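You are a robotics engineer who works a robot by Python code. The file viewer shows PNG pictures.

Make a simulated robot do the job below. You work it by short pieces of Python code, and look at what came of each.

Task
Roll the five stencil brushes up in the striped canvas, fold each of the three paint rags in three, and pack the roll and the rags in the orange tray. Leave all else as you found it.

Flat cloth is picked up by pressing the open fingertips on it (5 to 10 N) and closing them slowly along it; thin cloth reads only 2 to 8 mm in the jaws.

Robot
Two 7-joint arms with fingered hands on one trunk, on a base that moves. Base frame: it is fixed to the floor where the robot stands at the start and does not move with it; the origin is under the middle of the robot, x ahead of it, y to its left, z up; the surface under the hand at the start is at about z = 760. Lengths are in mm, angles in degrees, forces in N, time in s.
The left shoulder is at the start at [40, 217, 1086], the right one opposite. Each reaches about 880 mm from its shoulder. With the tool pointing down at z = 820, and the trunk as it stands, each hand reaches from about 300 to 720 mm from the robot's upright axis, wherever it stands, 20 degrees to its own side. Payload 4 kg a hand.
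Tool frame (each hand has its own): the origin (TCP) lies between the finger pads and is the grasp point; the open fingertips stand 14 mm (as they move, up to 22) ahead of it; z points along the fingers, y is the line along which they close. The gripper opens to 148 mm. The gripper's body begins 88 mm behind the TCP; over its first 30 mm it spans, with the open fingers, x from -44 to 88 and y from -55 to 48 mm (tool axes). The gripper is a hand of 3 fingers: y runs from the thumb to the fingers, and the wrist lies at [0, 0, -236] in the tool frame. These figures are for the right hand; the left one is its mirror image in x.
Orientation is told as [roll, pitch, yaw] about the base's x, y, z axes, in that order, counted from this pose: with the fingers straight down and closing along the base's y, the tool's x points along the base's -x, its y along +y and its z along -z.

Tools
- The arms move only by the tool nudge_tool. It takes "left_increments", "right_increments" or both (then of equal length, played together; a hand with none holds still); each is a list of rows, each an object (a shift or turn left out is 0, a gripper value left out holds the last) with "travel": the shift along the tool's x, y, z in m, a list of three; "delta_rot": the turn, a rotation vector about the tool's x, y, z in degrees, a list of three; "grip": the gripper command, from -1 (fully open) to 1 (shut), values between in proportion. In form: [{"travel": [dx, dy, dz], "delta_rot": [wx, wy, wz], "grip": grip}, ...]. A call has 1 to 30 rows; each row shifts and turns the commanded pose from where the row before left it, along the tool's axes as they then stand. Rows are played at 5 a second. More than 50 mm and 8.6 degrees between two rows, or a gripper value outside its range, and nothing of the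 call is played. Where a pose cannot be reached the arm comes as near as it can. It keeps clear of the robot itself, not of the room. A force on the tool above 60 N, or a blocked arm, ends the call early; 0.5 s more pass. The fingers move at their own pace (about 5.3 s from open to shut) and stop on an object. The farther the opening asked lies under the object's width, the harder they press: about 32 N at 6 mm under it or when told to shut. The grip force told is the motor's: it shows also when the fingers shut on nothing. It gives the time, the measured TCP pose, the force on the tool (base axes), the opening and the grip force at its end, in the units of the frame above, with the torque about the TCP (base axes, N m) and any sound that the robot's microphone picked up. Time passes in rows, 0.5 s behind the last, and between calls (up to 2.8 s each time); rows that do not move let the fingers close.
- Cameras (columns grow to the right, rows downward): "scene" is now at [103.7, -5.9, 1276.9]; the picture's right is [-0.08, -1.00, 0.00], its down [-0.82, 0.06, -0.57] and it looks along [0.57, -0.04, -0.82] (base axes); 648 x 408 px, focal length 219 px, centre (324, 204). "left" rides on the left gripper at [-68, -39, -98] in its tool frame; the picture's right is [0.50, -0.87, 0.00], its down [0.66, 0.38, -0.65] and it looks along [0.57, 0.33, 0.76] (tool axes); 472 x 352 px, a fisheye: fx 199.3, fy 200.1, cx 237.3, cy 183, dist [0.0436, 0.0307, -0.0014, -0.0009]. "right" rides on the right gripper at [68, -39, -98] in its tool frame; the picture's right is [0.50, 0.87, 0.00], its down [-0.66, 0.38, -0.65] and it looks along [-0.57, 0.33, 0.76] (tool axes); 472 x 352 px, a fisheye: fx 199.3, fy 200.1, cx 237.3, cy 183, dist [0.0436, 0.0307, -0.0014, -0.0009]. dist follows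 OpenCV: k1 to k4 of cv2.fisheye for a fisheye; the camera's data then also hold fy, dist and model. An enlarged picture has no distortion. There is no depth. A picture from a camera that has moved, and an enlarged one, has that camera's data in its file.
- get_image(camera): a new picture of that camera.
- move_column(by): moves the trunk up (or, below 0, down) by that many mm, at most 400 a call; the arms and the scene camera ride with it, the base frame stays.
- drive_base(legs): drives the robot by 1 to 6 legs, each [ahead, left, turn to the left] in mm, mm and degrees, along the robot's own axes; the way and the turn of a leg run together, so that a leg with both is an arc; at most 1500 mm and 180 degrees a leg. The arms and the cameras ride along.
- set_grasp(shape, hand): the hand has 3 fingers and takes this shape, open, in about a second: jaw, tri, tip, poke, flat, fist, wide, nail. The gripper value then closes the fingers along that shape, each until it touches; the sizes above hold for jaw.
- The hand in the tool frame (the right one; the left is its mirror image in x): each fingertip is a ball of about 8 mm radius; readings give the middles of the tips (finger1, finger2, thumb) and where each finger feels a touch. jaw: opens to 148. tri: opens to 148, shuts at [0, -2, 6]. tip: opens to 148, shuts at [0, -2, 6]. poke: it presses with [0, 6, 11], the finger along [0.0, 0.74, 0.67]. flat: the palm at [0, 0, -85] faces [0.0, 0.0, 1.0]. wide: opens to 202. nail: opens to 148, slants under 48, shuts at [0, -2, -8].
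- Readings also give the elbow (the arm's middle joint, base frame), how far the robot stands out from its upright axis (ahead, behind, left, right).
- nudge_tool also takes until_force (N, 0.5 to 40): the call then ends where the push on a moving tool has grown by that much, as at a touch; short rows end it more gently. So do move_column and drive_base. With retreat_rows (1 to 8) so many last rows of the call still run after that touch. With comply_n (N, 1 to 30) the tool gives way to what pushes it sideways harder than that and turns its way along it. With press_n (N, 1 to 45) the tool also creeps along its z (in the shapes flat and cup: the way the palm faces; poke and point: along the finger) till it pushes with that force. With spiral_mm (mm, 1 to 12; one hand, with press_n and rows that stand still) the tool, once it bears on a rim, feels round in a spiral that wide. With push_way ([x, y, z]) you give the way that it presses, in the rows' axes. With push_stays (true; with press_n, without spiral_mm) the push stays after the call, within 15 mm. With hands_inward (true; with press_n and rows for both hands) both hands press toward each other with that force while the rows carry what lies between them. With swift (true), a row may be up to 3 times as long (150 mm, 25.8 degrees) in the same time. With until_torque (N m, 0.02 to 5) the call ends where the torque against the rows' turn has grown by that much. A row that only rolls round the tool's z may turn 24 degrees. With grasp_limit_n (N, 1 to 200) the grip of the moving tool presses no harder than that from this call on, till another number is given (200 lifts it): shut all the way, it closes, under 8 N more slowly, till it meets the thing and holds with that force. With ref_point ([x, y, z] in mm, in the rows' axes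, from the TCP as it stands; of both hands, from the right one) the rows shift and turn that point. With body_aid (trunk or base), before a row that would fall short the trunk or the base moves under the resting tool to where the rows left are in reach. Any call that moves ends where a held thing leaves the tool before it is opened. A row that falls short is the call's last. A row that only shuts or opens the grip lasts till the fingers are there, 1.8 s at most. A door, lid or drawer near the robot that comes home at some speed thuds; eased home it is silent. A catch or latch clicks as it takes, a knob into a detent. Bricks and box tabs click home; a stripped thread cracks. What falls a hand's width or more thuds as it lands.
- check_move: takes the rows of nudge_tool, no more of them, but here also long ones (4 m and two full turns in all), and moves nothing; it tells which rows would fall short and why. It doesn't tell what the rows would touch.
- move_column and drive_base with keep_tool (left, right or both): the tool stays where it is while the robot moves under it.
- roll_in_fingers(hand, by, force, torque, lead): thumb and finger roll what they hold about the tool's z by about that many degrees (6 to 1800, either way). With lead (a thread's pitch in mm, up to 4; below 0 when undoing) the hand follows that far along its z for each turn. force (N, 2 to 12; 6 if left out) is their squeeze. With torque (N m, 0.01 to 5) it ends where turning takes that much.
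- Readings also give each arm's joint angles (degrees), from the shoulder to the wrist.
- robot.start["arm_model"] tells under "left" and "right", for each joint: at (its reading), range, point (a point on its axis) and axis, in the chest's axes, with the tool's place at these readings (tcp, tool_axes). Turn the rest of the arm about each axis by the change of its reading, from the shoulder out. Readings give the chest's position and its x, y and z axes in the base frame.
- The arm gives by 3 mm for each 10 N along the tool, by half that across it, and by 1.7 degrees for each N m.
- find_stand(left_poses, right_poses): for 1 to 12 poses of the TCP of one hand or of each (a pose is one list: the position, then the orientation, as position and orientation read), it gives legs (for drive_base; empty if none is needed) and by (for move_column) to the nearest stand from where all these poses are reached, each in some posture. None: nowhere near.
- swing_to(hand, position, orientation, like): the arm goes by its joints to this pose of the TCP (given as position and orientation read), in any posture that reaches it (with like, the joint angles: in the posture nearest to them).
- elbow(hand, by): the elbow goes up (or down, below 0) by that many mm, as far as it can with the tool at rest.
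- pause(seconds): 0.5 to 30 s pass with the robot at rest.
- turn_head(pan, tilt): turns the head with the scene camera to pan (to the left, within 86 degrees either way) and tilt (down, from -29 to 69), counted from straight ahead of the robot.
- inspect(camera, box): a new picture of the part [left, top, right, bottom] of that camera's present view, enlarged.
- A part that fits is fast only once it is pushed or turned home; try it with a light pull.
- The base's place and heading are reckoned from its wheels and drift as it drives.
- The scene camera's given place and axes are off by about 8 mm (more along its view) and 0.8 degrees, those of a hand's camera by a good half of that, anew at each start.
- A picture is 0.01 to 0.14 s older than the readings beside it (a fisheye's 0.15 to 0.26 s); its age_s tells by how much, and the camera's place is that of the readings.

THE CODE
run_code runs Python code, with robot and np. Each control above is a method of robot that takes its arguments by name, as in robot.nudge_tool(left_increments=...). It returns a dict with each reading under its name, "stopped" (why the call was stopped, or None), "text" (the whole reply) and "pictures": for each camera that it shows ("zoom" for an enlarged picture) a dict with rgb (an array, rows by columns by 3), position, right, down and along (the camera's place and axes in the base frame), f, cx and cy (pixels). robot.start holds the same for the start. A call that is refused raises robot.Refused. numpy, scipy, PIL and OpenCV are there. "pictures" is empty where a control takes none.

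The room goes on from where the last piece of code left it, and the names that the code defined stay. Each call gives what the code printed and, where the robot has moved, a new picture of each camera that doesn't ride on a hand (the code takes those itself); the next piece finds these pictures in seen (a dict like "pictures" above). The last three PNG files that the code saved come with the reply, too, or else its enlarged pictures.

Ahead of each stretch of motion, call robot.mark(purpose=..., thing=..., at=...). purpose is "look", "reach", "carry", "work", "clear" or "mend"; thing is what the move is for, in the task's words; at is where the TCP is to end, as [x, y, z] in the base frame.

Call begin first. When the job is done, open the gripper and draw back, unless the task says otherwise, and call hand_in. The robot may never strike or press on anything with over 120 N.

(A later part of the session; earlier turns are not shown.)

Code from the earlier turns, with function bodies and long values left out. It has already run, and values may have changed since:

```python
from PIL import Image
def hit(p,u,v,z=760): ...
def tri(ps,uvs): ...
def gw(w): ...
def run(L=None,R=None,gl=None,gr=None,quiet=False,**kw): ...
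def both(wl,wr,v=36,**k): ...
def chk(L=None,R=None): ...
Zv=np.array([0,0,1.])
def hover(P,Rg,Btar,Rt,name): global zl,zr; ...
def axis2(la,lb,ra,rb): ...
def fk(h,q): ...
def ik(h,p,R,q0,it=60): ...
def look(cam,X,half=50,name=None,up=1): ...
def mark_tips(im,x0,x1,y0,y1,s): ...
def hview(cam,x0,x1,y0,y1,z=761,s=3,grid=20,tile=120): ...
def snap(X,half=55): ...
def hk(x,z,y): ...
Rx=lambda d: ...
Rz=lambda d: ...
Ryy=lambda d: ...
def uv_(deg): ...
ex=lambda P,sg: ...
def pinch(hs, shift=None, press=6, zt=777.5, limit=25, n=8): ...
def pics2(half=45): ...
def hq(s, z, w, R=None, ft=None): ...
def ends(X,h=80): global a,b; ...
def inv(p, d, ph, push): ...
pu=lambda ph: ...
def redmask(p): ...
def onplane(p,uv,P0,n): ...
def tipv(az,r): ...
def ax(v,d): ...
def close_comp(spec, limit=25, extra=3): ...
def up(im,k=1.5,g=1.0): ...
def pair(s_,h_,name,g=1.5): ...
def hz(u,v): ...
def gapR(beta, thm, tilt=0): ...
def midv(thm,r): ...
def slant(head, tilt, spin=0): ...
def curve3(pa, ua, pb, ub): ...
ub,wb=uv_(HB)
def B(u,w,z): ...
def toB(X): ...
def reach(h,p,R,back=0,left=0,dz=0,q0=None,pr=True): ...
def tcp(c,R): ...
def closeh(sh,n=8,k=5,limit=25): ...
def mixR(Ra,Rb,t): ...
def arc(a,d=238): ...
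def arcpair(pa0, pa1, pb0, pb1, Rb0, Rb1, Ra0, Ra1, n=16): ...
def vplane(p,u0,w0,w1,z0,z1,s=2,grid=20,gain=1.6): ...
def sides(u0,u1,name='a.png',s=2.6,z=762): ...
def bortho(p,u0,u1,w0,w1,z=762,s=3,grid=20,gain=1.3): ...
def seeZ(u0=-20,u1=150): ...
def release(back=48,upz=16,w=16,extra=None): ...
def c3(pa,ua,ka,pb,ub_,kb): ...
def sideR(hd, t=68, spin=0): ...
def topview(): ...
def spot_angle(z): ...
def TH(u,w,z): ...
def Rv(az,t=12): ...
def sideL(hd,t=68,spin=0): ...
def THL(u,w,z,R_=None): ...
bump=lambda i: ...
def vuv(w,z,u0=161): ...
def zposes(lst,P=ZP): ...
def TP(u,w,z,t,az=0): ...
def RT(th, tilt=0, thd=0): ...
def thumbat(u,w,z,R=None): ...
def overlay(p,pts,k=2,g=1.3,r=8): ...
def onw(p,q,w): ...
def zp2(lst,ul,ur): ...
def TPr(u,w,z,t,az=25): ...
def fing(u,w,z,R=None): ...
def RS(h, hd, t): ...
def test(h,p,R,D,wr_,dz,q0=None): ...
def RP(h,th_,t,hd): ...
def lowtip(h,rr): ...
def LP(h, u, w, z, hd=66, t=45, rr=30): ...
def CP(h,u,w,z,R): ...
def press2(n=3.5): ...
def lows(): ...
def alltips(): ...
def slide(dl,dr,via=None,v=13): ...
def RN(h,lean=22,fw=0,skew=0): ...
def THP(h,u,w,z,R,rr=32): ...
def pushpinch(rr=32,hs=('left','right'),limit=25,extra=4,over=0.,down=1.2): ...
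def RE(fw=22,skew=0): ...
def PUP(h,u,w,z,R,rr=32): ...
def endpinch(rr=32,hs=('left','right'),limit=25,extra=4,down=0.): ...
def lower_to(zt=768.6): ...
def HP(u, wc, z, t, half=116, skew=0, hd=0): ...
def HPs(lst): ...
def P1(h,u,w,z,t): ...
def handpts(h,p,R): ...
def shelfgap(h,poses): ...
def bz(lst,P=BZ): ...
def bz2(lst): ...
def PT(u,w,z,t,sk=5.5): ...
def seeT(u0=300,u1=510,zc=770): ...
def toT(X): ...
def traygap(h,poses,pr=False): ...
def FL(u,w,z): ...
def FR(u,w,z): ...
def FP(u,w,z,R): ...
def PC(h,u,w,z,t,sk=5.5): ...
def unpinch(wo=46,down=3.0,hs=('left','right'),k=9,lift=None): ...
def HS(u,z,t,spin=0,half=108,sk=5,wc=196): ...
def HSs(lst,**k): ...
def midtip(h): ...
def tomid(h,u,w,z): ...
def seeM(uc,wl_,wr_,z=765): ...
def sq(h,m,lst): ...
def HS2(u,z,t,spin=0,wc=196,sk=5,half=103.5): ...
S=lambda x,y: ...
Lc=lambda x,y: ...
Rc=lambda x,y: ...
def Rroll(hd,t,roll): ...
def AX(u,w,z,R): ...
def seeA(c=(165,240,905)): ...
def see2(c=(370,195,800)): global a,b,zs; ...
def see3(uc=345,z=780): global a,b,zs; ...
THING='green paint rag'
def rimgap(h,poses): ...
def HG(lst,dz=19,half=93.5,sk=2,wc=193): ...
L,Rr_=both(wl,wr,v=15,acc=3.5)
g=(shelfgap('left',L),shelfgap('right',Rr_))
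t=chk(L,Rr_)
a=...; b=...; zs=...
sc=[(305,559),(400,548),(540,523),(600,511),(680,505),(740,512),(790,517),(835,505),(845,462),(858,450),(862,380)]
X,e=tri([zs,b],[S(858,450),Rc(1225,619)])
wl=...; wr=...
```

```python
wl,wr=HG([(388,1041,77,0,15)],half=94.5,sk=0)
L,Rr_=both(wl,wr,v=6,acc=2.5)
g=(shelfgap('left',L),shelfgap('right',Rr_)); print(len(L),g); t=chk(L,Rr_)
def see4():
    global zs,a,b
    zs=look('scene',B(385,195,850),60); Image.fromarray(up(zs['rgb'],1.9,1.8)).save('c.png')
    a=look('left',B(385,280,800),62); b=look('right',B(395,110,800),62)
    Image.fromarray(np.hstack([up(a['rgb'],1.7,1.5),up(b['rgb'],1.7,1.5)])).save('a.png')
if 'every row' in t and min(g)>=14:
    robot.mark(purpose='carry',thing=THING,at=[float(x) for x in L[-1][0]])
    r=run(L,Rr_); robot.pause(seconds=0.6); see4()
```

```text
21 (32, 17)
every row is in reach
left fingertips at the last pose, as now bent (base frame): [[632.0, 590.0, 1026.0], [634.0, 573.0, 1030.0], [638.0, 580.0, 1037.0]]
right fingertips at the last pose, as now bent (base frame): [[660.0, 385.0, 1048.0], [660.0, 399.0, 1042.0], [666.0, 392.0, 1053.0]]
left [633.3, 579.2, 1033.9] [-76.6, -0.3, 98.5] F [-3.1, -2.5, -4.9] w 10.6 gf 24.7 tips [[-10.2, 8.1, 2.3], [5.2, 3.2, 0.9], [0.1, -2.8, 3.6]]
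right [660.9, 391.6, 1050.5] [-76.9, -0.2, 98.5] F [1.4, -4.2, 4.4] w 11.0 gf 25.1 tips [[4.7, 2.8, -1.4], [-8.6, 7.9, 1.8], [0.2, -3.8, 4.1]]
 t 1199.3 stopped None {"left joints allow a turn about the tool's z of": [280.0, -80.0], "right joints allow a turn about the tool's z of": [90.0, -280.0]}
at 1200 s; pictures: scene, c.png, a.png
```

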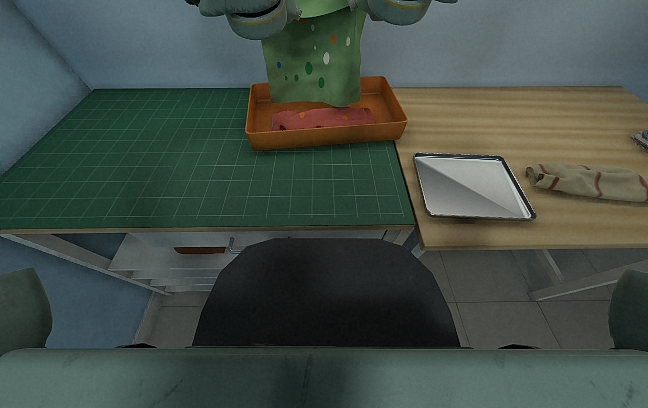

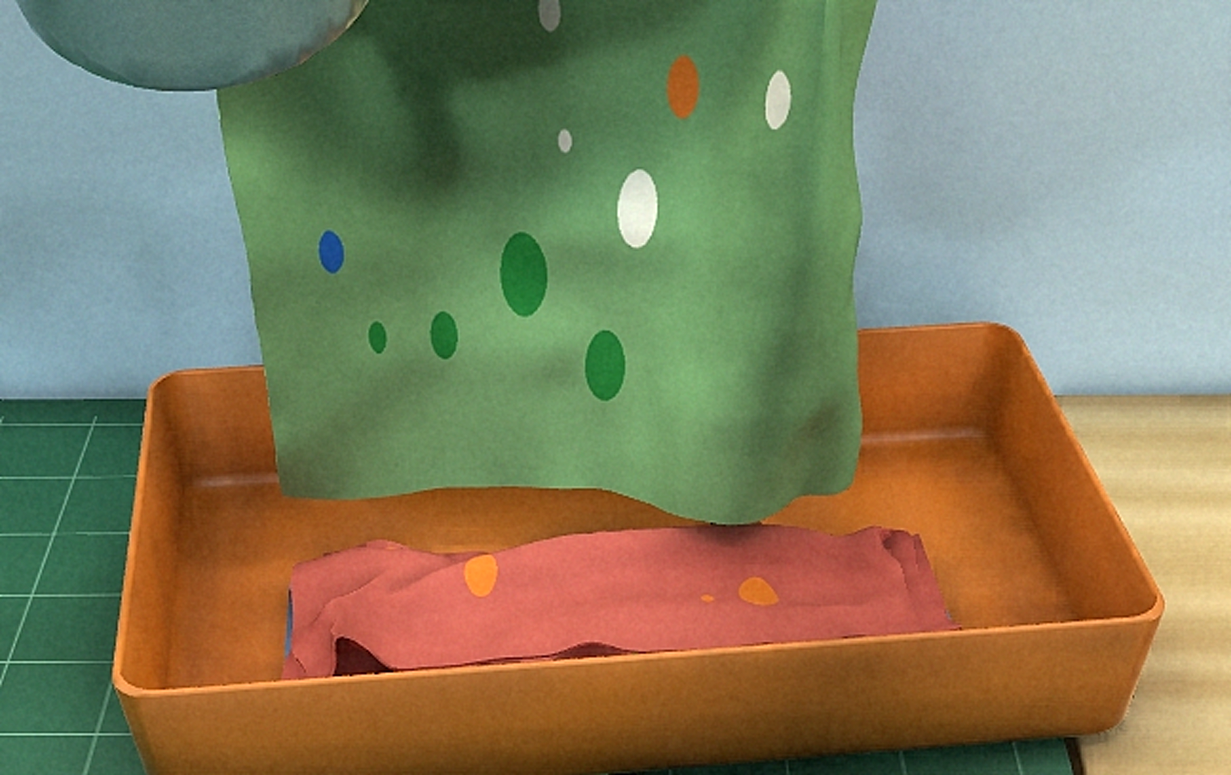

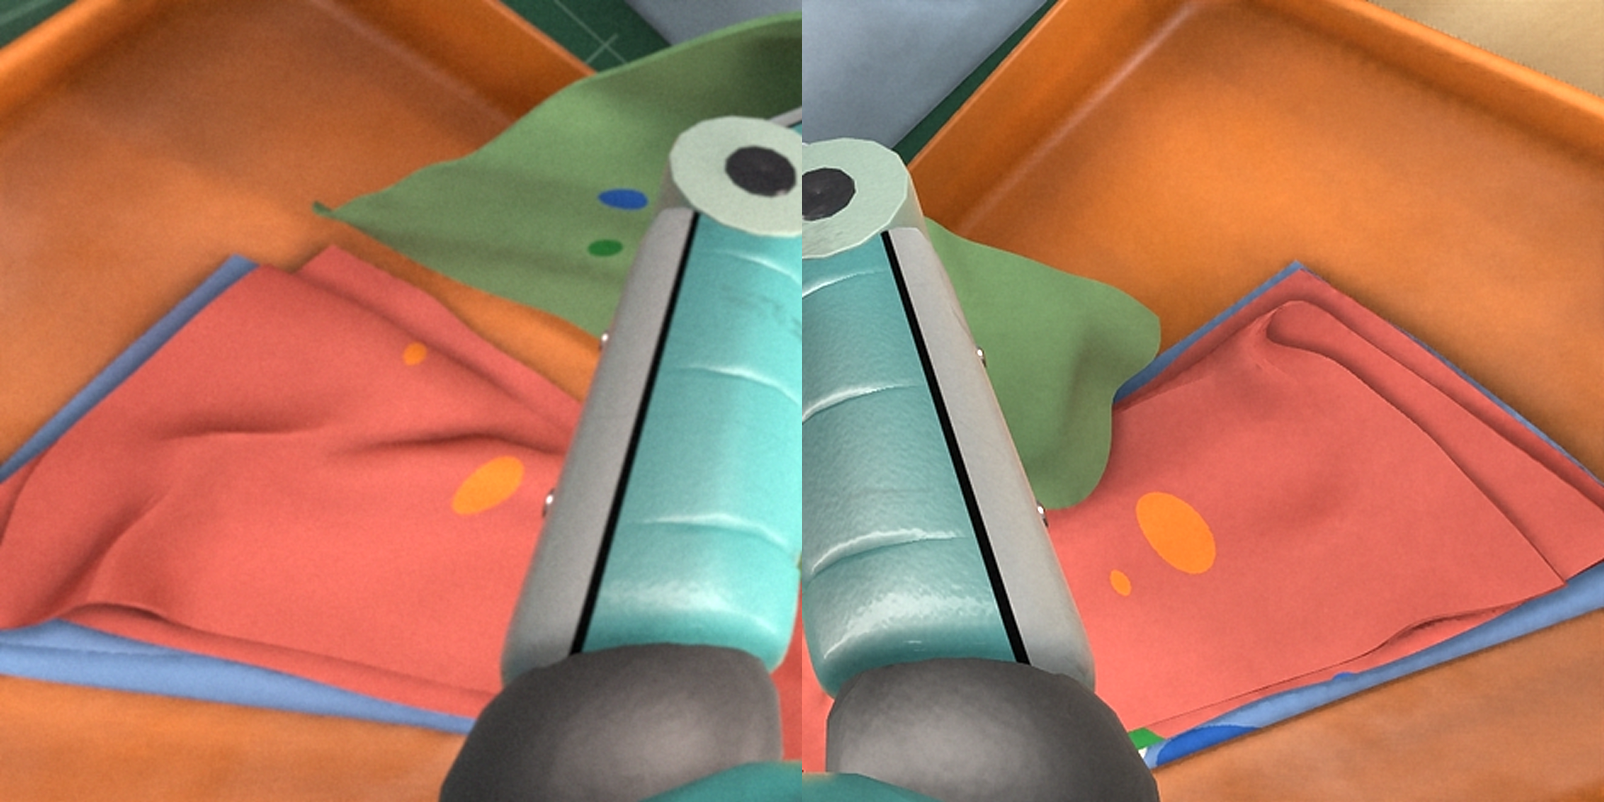

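```python
sc=[(281,494),(340,499),(440,489),(540,488),(600,489),(650,506),(700,521),(740,524),(775,515),(805,497),(850,489),(860,440)]
print('left cam');E=c3(a,[(318,210),(380,243),(450,283),(530,308),(600,335)],1.7,zs,sc,1.9)
print('right cam');E=c3(b,[(x-802,y) for x,y in [(1158,318),(1157,358),(1115,395),(1110,450),(1090,495),(1050,509)]],1.7,zs,sc,1.9)
X,e=tri([zs,a],[S(281,494),Lc(318,210)]); print('Lc',toB(X).round(),e)
X,e=tri([zs,b],[S(852,487),Rc(1158,330)]); print('Rc',toB(X).round(),e)
X,e=tri([zs,b],[S(755,592),Rc(1176,532)]); print('red spot',toB(X).round(),e)
X,e=tri([zs,a],[S(481,575),Lc(488,485)]); print('red spot',toB(X).round(),e)
```

```text
left cam
[[392.0, 345.0, 798.0], [395.0, 328.0, 795.0], [395.0, 307.0, 796.0], [402.0, 283.0, 794.0], [409.0, 257.0, 791.0]]
right cam
[[401.0, 90.0, 794.0], [388.0, 97.0, 801.0], [386.0, 116.0, 795.0], [372.0, 127.0, 799.0], [362.0, 140.0, 802.0], [364.0, 154.0, 802.0]]
Lc [391. 347. 800.] [array([ 2.4, -0.8]), array([-5.8, -1.5])]
Rc [395.  89. 800.] [array([-1.8, -1. ]), array([ 4.2, -0.7])]
red spot [346. 133. 778.] [array([0.2, 0.1]), array([-0.3,  0. ])]
red spot [351. 256. 785.] [array([ 1.4, -0.8]), array([-3. , -0.2])]
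at 1200 s; pictures: none, as the robot has not moved
```

```python
KG=dict(half=94.5,sk=0.5,wc=182)
wl,wr=HG([(397,1036,77,0,15),(397,1020,76,0,15),(380,1005,72,0,15),(347,983,66,0,15),(306,959,58,0,15)],**KG)
L,Rr_=both(wl,wr,v=8,acc=3,rad=10)
g=(shelfgap('left',L),shelfgap('right',Rr_)); print(len(L),g); t=chk(L,Rr_)
if 'every row' in t and min(g)>=14:
    robot.mark(purpose='work',thing=THING,at=[float(x) for x in L[-1][0]])
    r=run(L,Rr_); see2()
```

```text
21 (32, 17)
every row is in reach
left fingertips at the last pose, as now bent (base frame): [[550.0, 566.0, 947.0], [554.0, 550.0, 951.0], [559.0, 557.0, 955.0]]
right fingertips at the last pose, as now bent (base frame): [[582.0, 363.0, 968.0], [579.0, 377.0, 962.0], [589.0, 370.0, 971.0]]
left [554.2, 556.6, 955.0] [-58.2, 0.0, 98.8] F [-1.4, -1.2, -3.4] w 10.4 gf 24.8 tips [[-10.6, 8.3, 2.3], [5.2, 3.2, 0.9], [0.1, -2.8, 3.6]]
right [582.9, 368.7, 969.2] [-58.1, 0.2, 99.0] F [1.1, -2.8, 3.2] w 11.0 gf 24.6 tips [[4.7, 2.8, -1.4], [-8.6, 7.9, 1.8], [0.2, -3.8, 4.1]]
 t 1205.0 stopped None {"left joints allow a turn about the tool's z of": [280.0, -110.0], "right joints allow a turn about the tool's z of": [120.0, -280.0]}
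at 1205 s; pictures: scene, c.png, a.png
```

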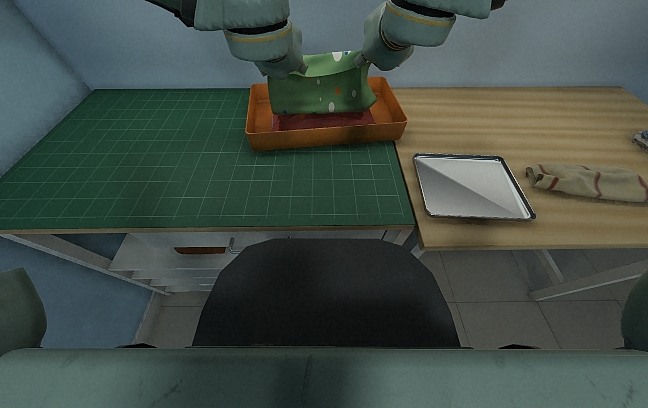

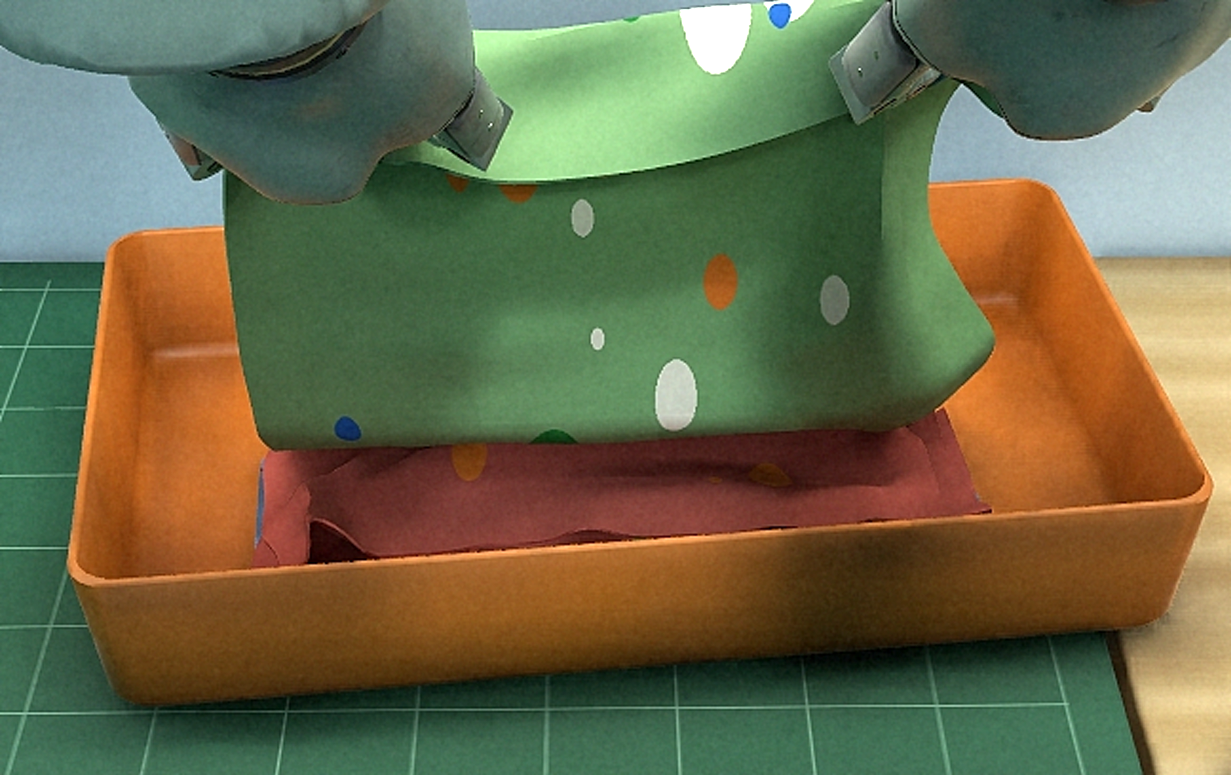

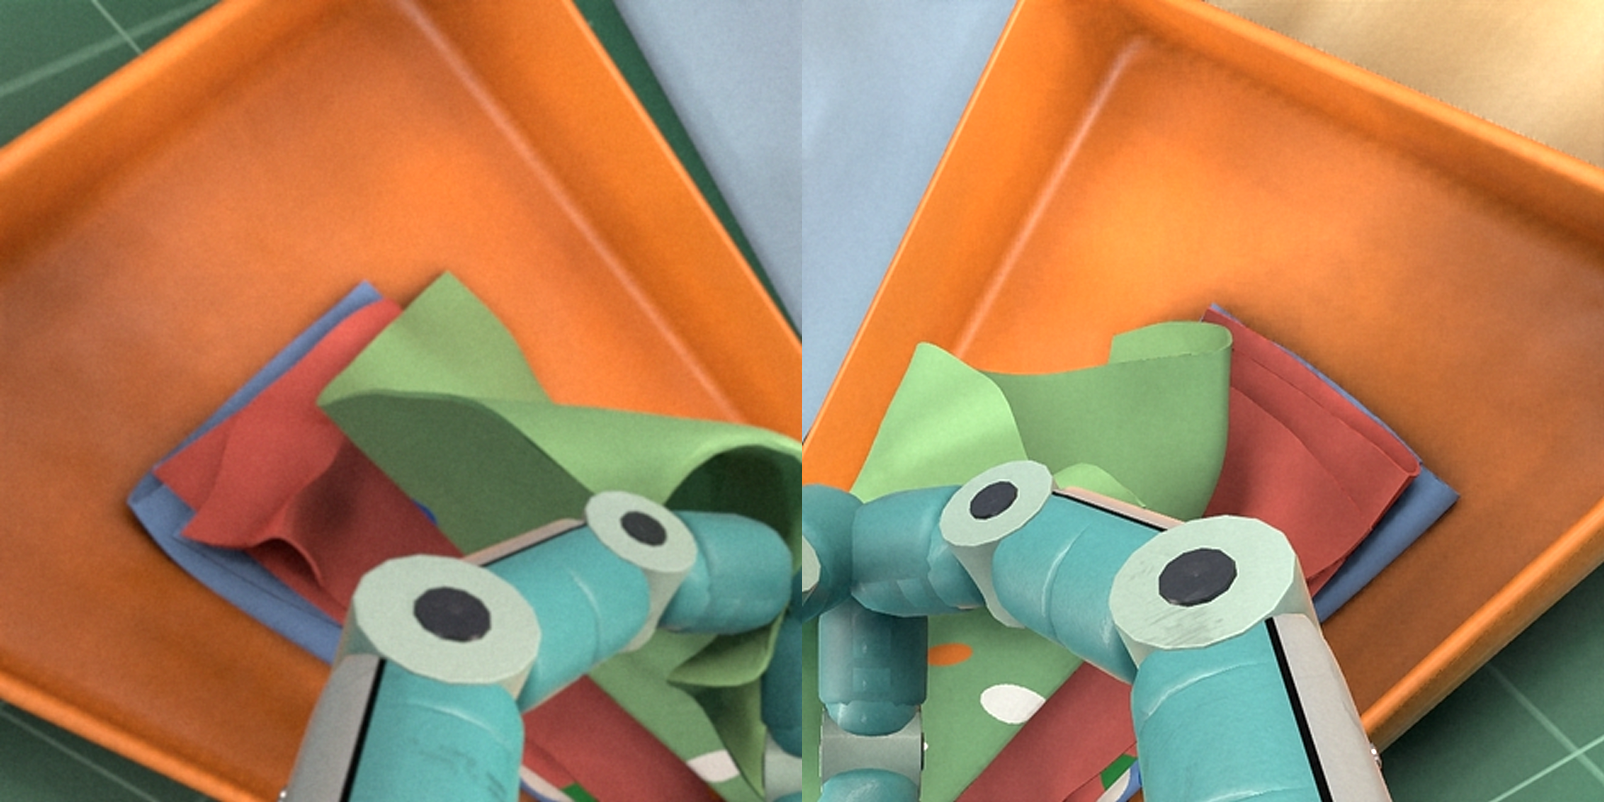

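```python
print('L corner',toB(hit(a,*Lc(448,271),z=767)).round(),toB(hit(a,*Lc(448,271),z=775)).round())
X,e=tri([zs,a],[S(258,432),Lc(318,402)]); print('L bend',toB(X).round(),e)
X,e=tri([zs,b],[S(993,340),Rc(1232,340)]); print('R bend',toB(X).round(),e)
print('R corner',toB(hit(b,*Rc(1113,337),z=767)).round(),toB(hit(b,*Rc(1113,337),z=780)).round())
X,e=tri([zs,b],[S(676,395),Rc(1008,703)]); print('white',toB(X).round(),e)
X,e=tri([zs,a],[S(347,428),Lc(425,512)]); print('blue',toB(X).round(),e)
b2=look('right',B(400,70,790),32); Image.fromarray(up(b2['rgb'],1.7,1.5)).save('b.png')
alltips()
```

```text
L corner [405. 338. 767.] [400. 338. 775.]
L bend [322. 334. 815.] [array([ 0.8, -0.3]), array([-1.6, -0.7])]
R bend [353.  49. 831.] [array([0.6, 0.4]), array([-1.3,  0.5])]
R corner [424.  84. 767.] [416.  81. 780.]
white [326. 174. 827.] [array([-1. , -1.2]), array([ 1.9, -0.2])]
blue [320. 299. 817.] [array([ 0.8, -0.5]), array([-1.7, -0.6])]
left [[298.0, 287.0, 947.0], [300.0, 272.0, 952.0], [305.0, 277.0, 955.0]]
right [[299.0, 82.0, 968.0], [299.0, 95.0, 962.0], [307.0, 87.0, 970.0]]
at 1205 s; pictures: b.png
```

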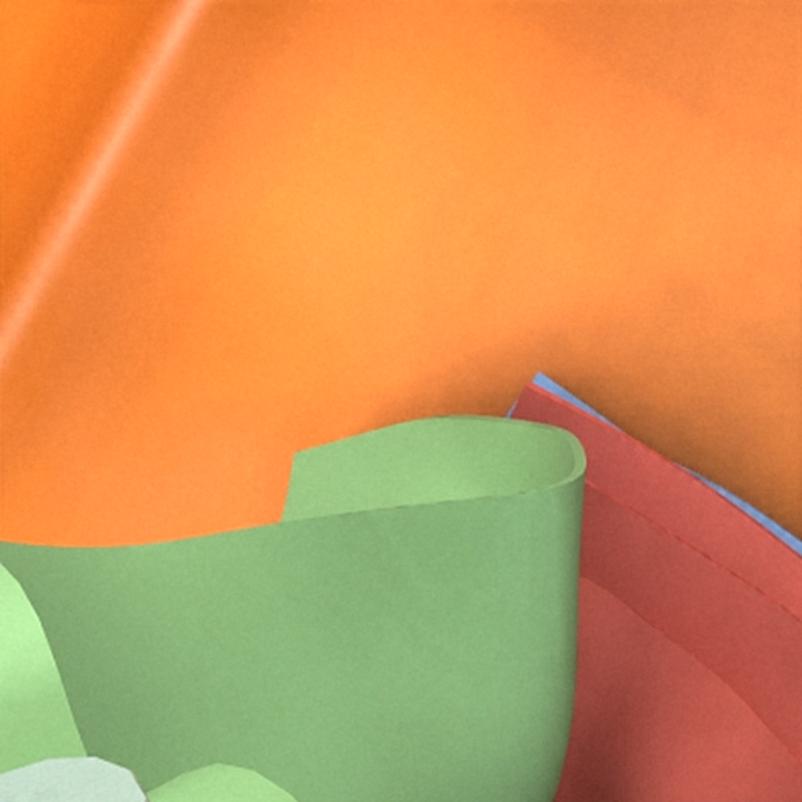

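```python
wl,wr=HG([(284,953,56,0,15),(266,938,53,0,14),(256,921,50,0,13)],**KG)
L,Rr_=both(wl,wr,v=8,acc=3,rad=10)
print(len(L),rimgap('left',L),rimgap('right',Rr_)); t=chk(L,Rr_)
if 'every row' in t:
    robot.mark(purpose='work',thing=THING,at=[float(x) for x in L[-1][0]])
    r=run(L,Rr_); see2((350,195,810))
    Image.fromarray(np.hstack([bortho(a,260,450,230,380,z=778,s=4,gain=1.4),bortho(b,260,450,10,160,z=778,s=4,gain=1.4)])).save('b.png')
```

```text
11 78 90
every row is in reach
left fingertips at the last pose, as now bent (base frame): [[500.0, 559.0, 911.0], [504.0, 542.0, 915.0], [510.0, 549.0, 918.0]]
right fingertips at the last pose, as now bent (base frame): [[532.0, 357.0, 930.0], [529.0, 370.0, 924.0], [540.0, 363.0, 932.0]]
left [504.9, 548.7, 918.3] [-49.9, -0.1, 98.8] F [-1.0, -1.3, -3.0] w 10.4 gf 25.0 tips [[-10.6, 8.3, 2.3], [5.2, 3.2, 0.9], [0.1, -2.8, 3.6]]
right [533.7, 361.9, 931.3] [-49.9, -0.1, 99.0] F [1.0, -3.1, 3.0] w 11.0 gf 25.5 tips [[4.7, 2.8, -1.4], [-8.6, 7.9, 1.8], [0.2, -3.8, 4.1]]
 t 1207.5 stopped None {"left joints allow a turn about the tool's z of": [280.0, -120.0], "right joints allow a turn about the tool's z of": [120.0, -280.0]}
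at 1208 s; pictures: scene, c.png, a.png, b.png
```

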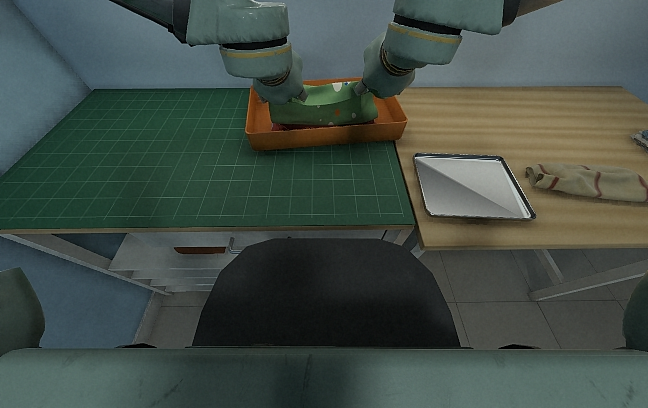

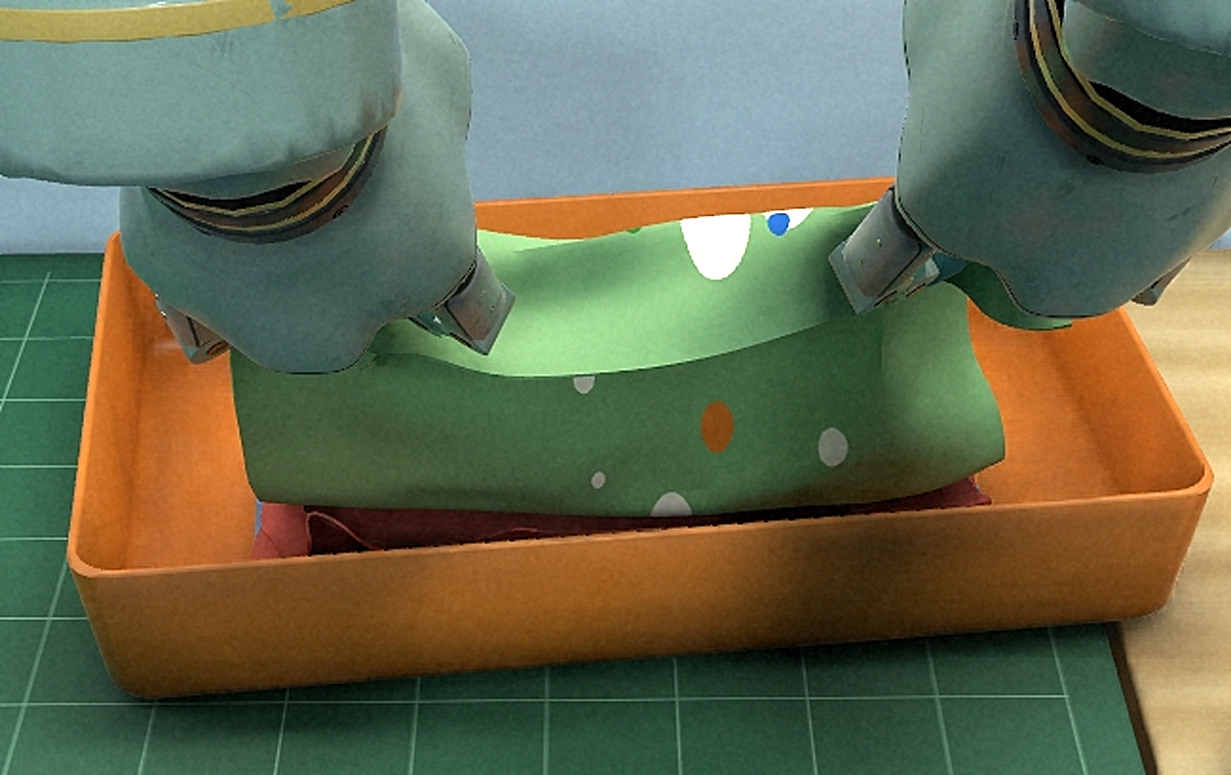

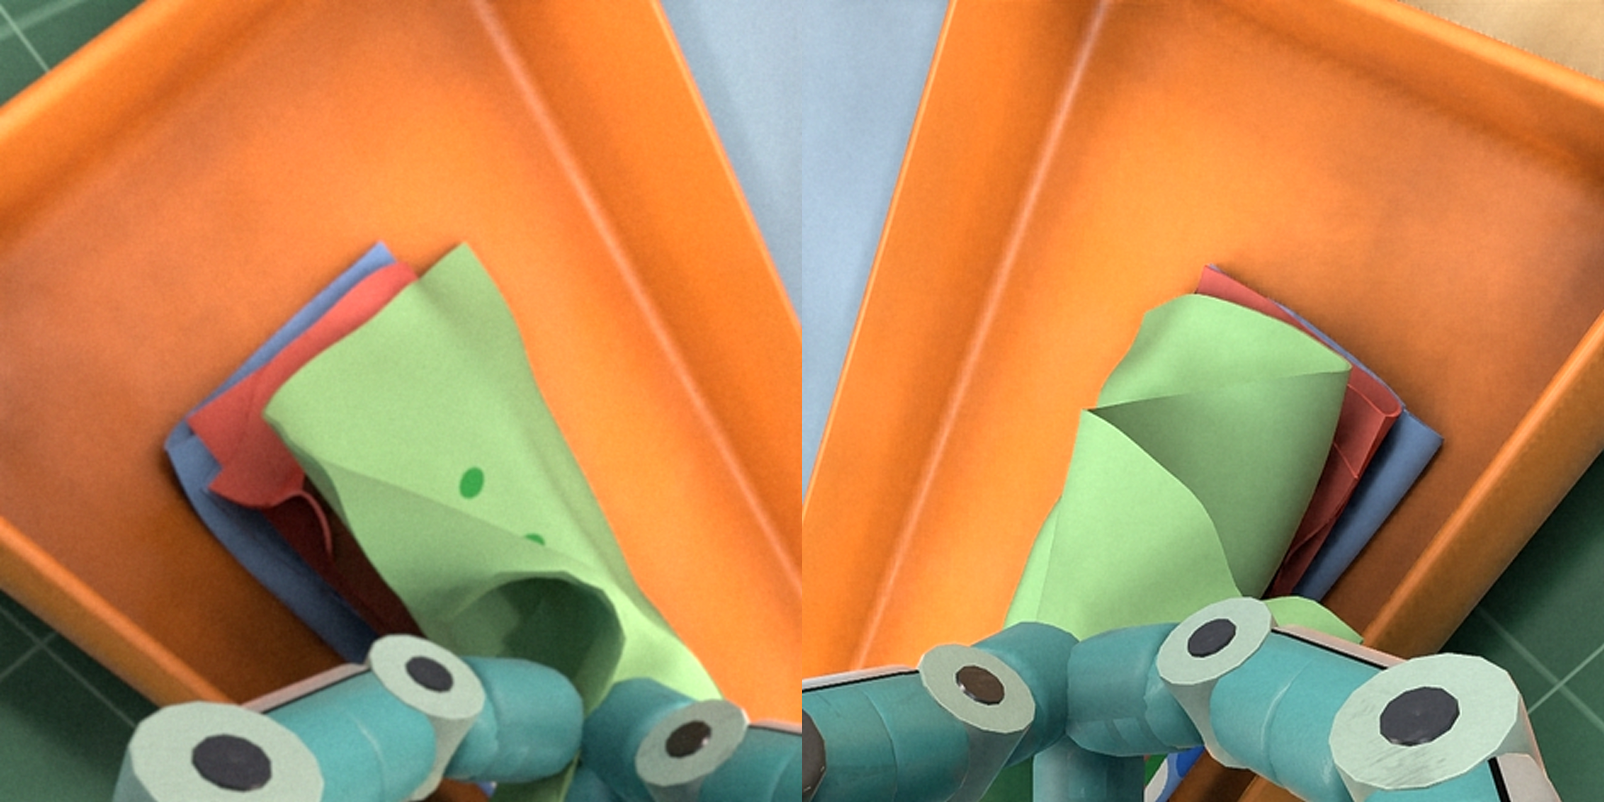

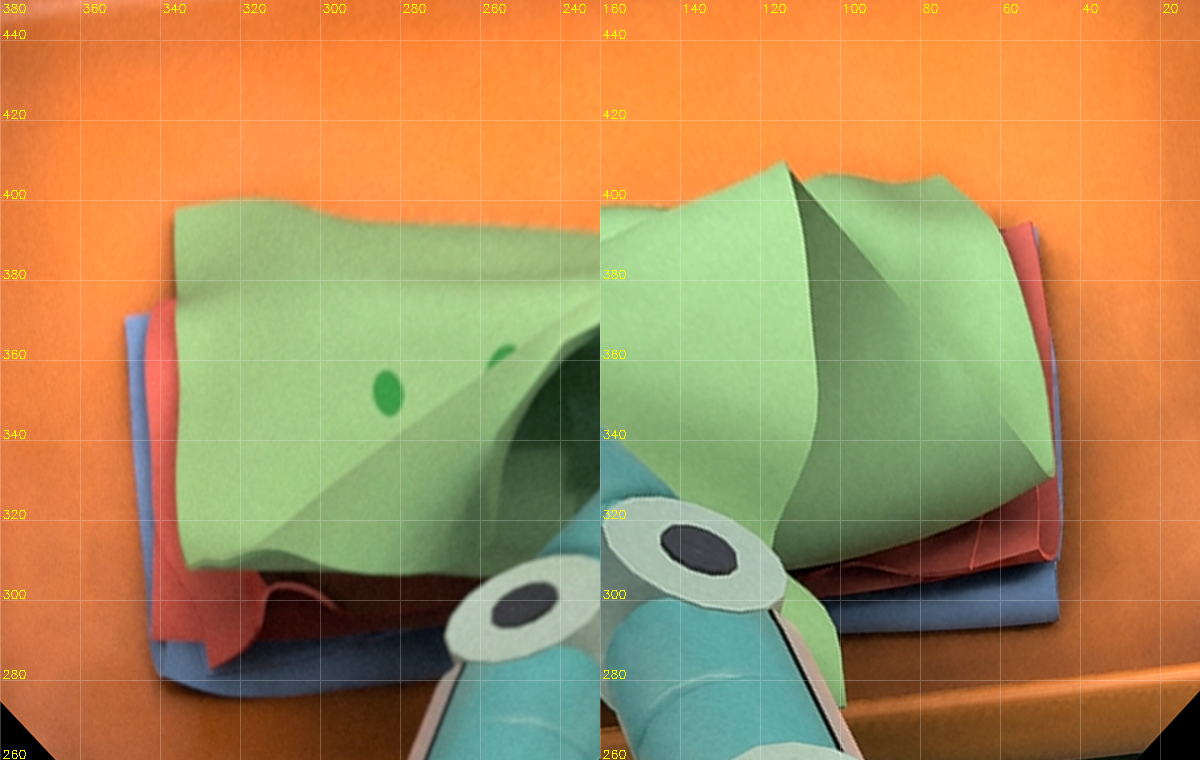

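```python
X,e=tri([zs,a],[S(257,497),Lc(263,412)]); print('L bend',toB(X).round(),e)
X,e=tri([zs,b],[S(1004,457),Rc(1351,368)]); print('R bend',toB(X).round(),e)
print('L corner',toB(hit(a,*Lc(464,241),z=768)).round(),'R corner',toB(hit(b,*Rc(1146,313),z=772)).round())
for q in [(400,508),(600,516),(750,513),(880,498)]: print(toB(hit(zs,*S(*q),z=792)).round())
for sp,P in (((717,427),None),): pass
alltips()
```

```text
L bend [299. 335. 798.] [array([ 0.9, -0.5]), array([-1.7, -0.9])]
R bend [318.  44. 800.] [array([-0.6, -0.4]), array([ 1.2, -0.5])]
L corner [406. 336. 768.] R corner [411.  76. 772.]
[299. 281. 792.]
[294. 203. 792.]
[295. 144. 792.]
[304.  93. 792.]
left [[247.0, 287.0, 910.0], [249.0, 271.0, 915.0], [255.0, 276.0, 918.0]]
right [[249.0, 82.0, 930.0], [248.0, 96.0, 924.0], [258.0, 87.0, 932.0]]
at 1208 s; pictures: none, as the robot has not moved
```

```python
wl,wr=HG([(296,913,45,0,11,-3),(343,895,39,0,12,-6),(385,868,34,0,13,-9),(409,843,31,0,14,-11),(421,824,30,0,14,-12)],**KG)
L,Rr_=both(wl,wr,v=12,acc=3.5,rad=15)
g=(rimgap('left',L),rimgap('right',Rr_),shelfgap('left',L),shelfgap('right',Rr_)); print(len(L),g); t=chk(L,Rr_)
if 'every row' in t and min(g)>9:
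    robot.mark(purpose='work',thing=THING,at=[float(x) for x in L[-1][0]])
    r=run(L,Rr_); see3(350,785); alltips()
```

```text
21 (44, 46, 25, 8)
every row is in reach
left fingertips at the last pose, as now bent (base frame): [[657.0, 582.0, 817.0], [662.0, 565.0, 820.0], [669.0, 573.0, 821.0]]
right fingertips at the last pose, as now bent (base frame): [[703.0, 381.0, 836.0], [698.0, 394.0, 831.0], [711.0, 387.0, 835.0]]
at 1208 s; pictures: scene
```

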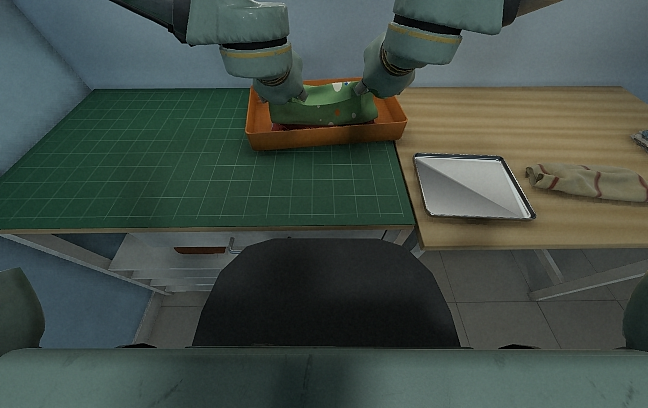

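```python
wl,wr=HG([(296,913,47,0,11,-3),(343,895,43,0,12,-6),(385,868,39,0,13,-9),(409,843,36,0,14,-11),(421,824,34,0,14,-12)],**KG)
L,Rr_=both(wl,wr,v=12,acc=3.5,rad=15)
g=(rimgap('left',L),rimgap('right',Rr_),shelfgap('left',L),shelfgap('right',Rr_)); print(len(L),g); t=chk(L,Rr_)
if 'every row' in t and min(g)>12:
    robot.mark(purpose='work',thing=THING,at=[float(x) for x in L[-1][0]])
    r=run(L,Rr_); see3(350,785); alltips()
```

```text
21 (45, 44, 45, 27)
every row is in reach
left fingertips at the last pose, as now bent (base frame): [[657.0, 582.0, 816.0], [662.0, 565.0, 819.0], [669.0, 572.0, 821.0]]
right fingertips at the last pose, as now bent (base frame): [[703.0, 381.0, 836.0], [699.0, 394.0, 830.0], [711.0, 387.0, 835.0]]
left [664.3, 572.0, 822.7] [-34.4, 0.3, 99.0] F [-1.2, -1.2, -1.3] w 10.4 gf 25.4 tips [[-11.2, 6.7, 2.4], [5.2, 3.2, 0.9], [0.1, -2.8, 3.6]]
right [705.7, 387.1, 836.4] [-34.3, 0.2, 98.7] F [0.7, -2.1, 2.2] w 11.0 gf 25.1 tips [[6.0, 2.7, -0.5], [-8.2, 8.1, 2.8], [0.2, -3.8, 4.1]]
 t 1212.7 stopped None {"left joints allow a turn about the tool's z of": [210.0, -150.0], "right joints allow a turn about the tool's z of": [160.0, -200.0]}
left [[407.0, 287.0, 817.0], [410.0, 271.0, 820.0], [416.0, 276.0, 821.0]]
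right [[423.0, 81.0, 835.0], [421.0, 95.0, 829.0], [431.0, 87.0, 835.0]]
at 1213 s; pictures: scene, c.png, a.png, b.png
```

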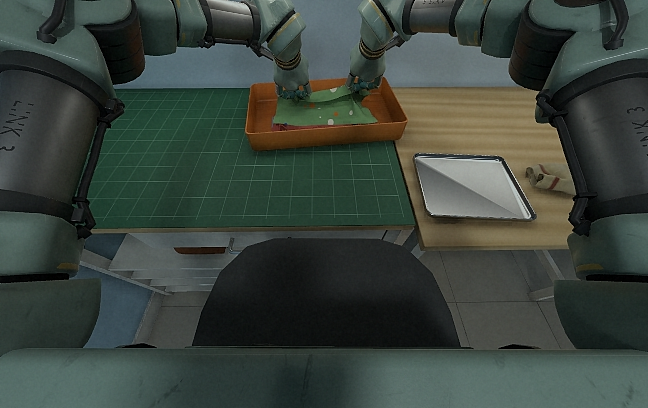

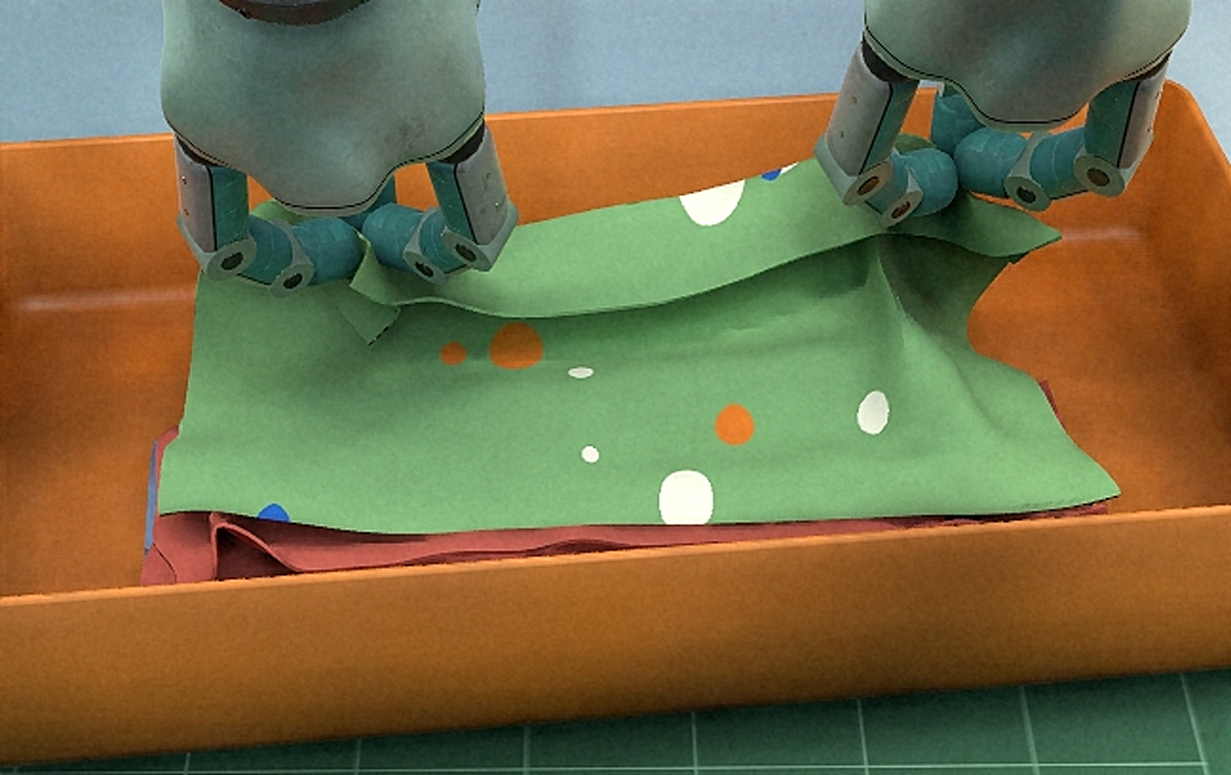

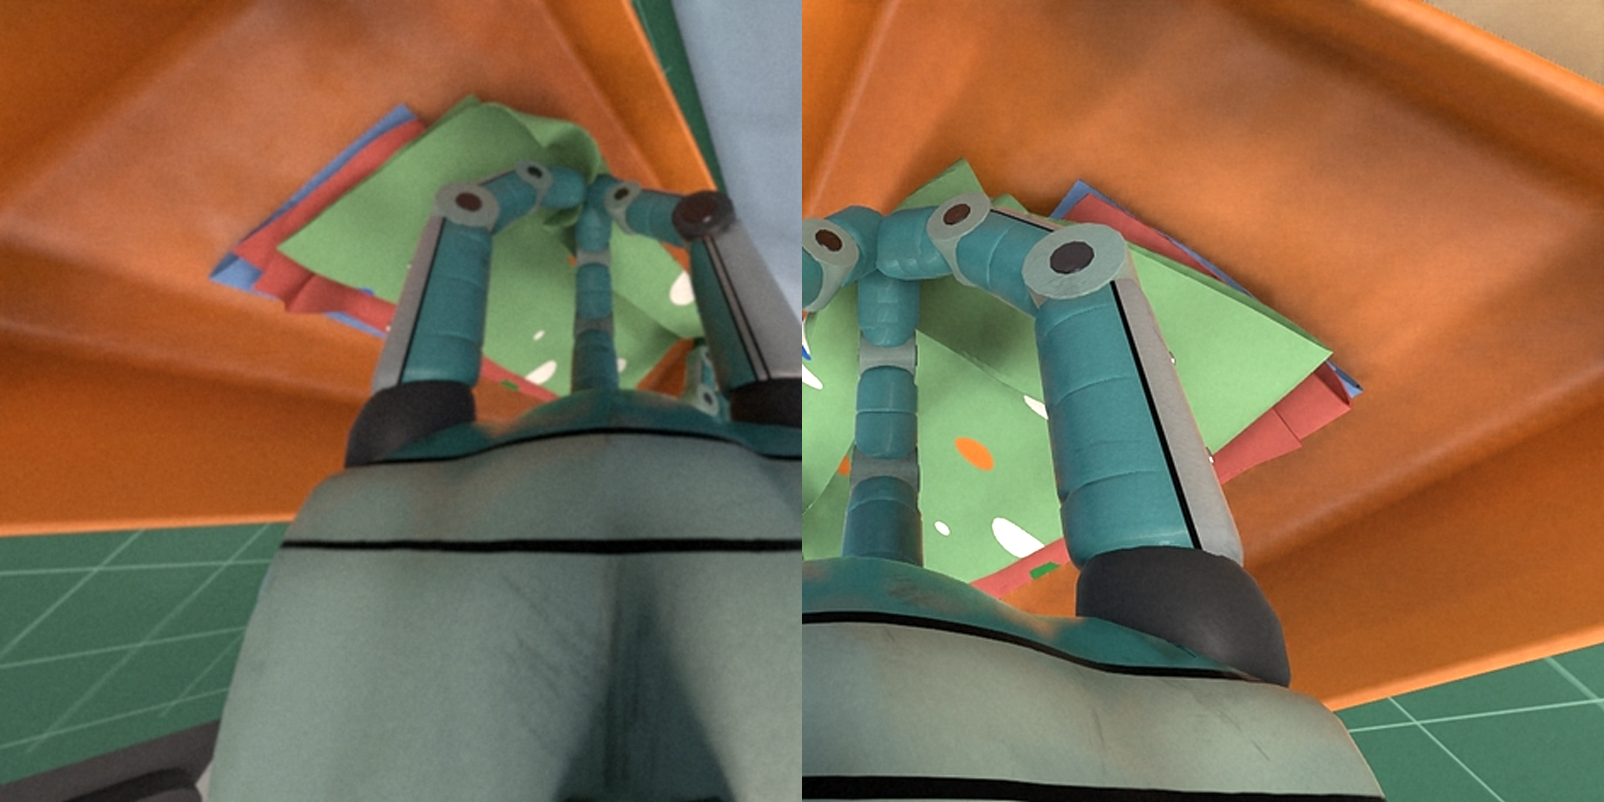

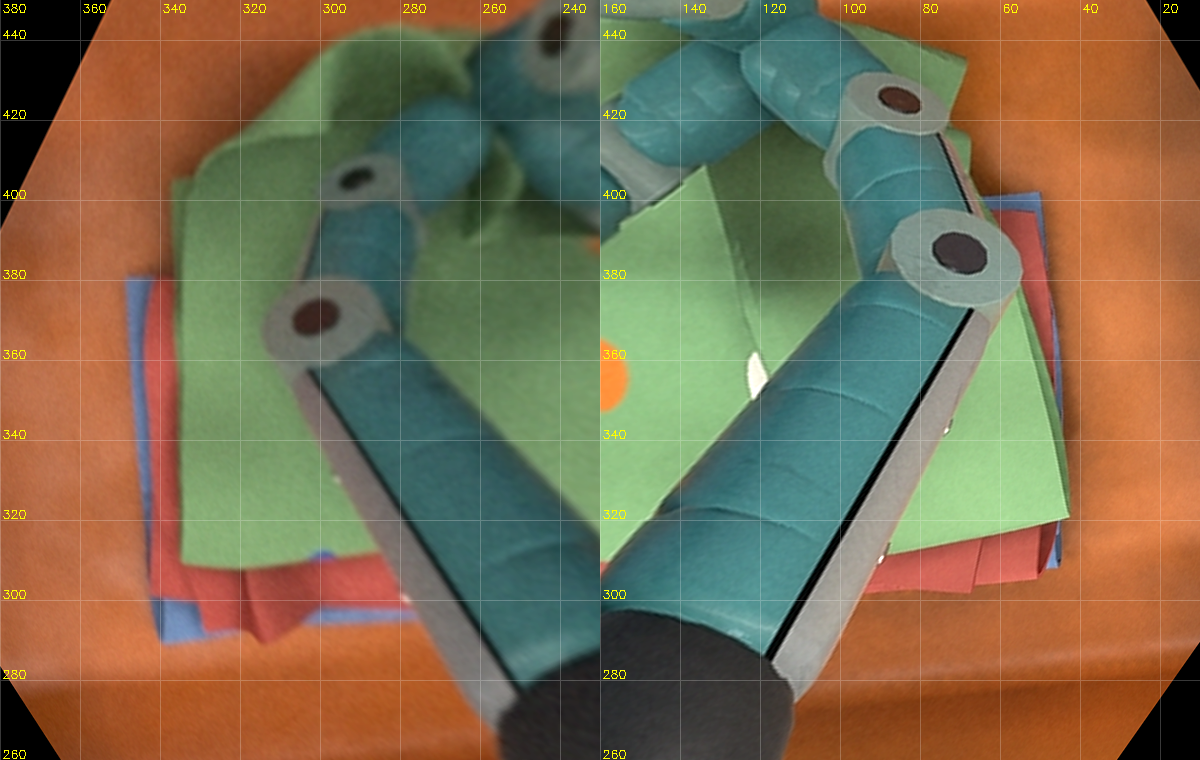

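```python
wl,wr=HG([(413,823,28,0,14,-12),(392,826,18,0,10,-8),(367,821,8,0,6,-5),(345,811,1,0,2,-3)],**KG)
L,Rr_=both(wl,wr,v=10,acc=3,rad=12)
g=(rimgap('left',L),rimgap('right',Rr_),shelfgap('left',L),shelfgap('right',Rr_)); print(len(L),g); t=chk(L,Rr_)
if 'every row' in t and min(g)>12:
    robot.mark(purpose='work',thing=THING,at=[float(x) for x in L[-1][0]])
    r=run(L,Rr_); see3(350,788); alltips()
```

```text
21 (44, 44, 34, 25)
every row is in reach
left fingertips at the last pose, as now bent (base frame): [[587.0, 572.0, 814.0], [592.0, 555.0, 815.0], [598.0, 562.0, 812.0]]
right fingertips at the last pose, as now bent (base frame): [[625.0, 368.0, 819.0], [618.0, 382.0, 815.0], [631.0, 375.0, 814.0]]
left [594.8, 562.0, 816.2] [-0.9, 0.1, 98.8] F [0.3, -1.4, -0.9] w 10.4 gf 25.0 tips [[-11.2, 6.7, 2.4], [5.2, 3.2, 0.9], [0.1, -2.8, 3.6]]
right [630.4, 375.8, 818.6] [-1.0, -0.1, 98.7] F [-0.4, 0.2, -0.6] w 11.0 gf 25.5 tips [[4.7, 2.7, 0.1], [-8.2, 8.1, 2.8], [0.2, -3.8, 4.1]]
 t 1217.9 stopped None {"left joints allow a turn about the tool's z of": [160.0, -170.0], "right joints allow a turn about the tool's z of": [180.0, -160.0]}
left [[335.0, 287.0, 814.0], [338.0, 271.0, 815.0], [344.0, 276.0, 813.0]]
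right [[347.0, 82.0, 818.0], [342.0, 95.0, 816.0], [354.0, 87.0, 815.0]]
at 1218 s; pictures: scene, c.png, a.png, b.png
```

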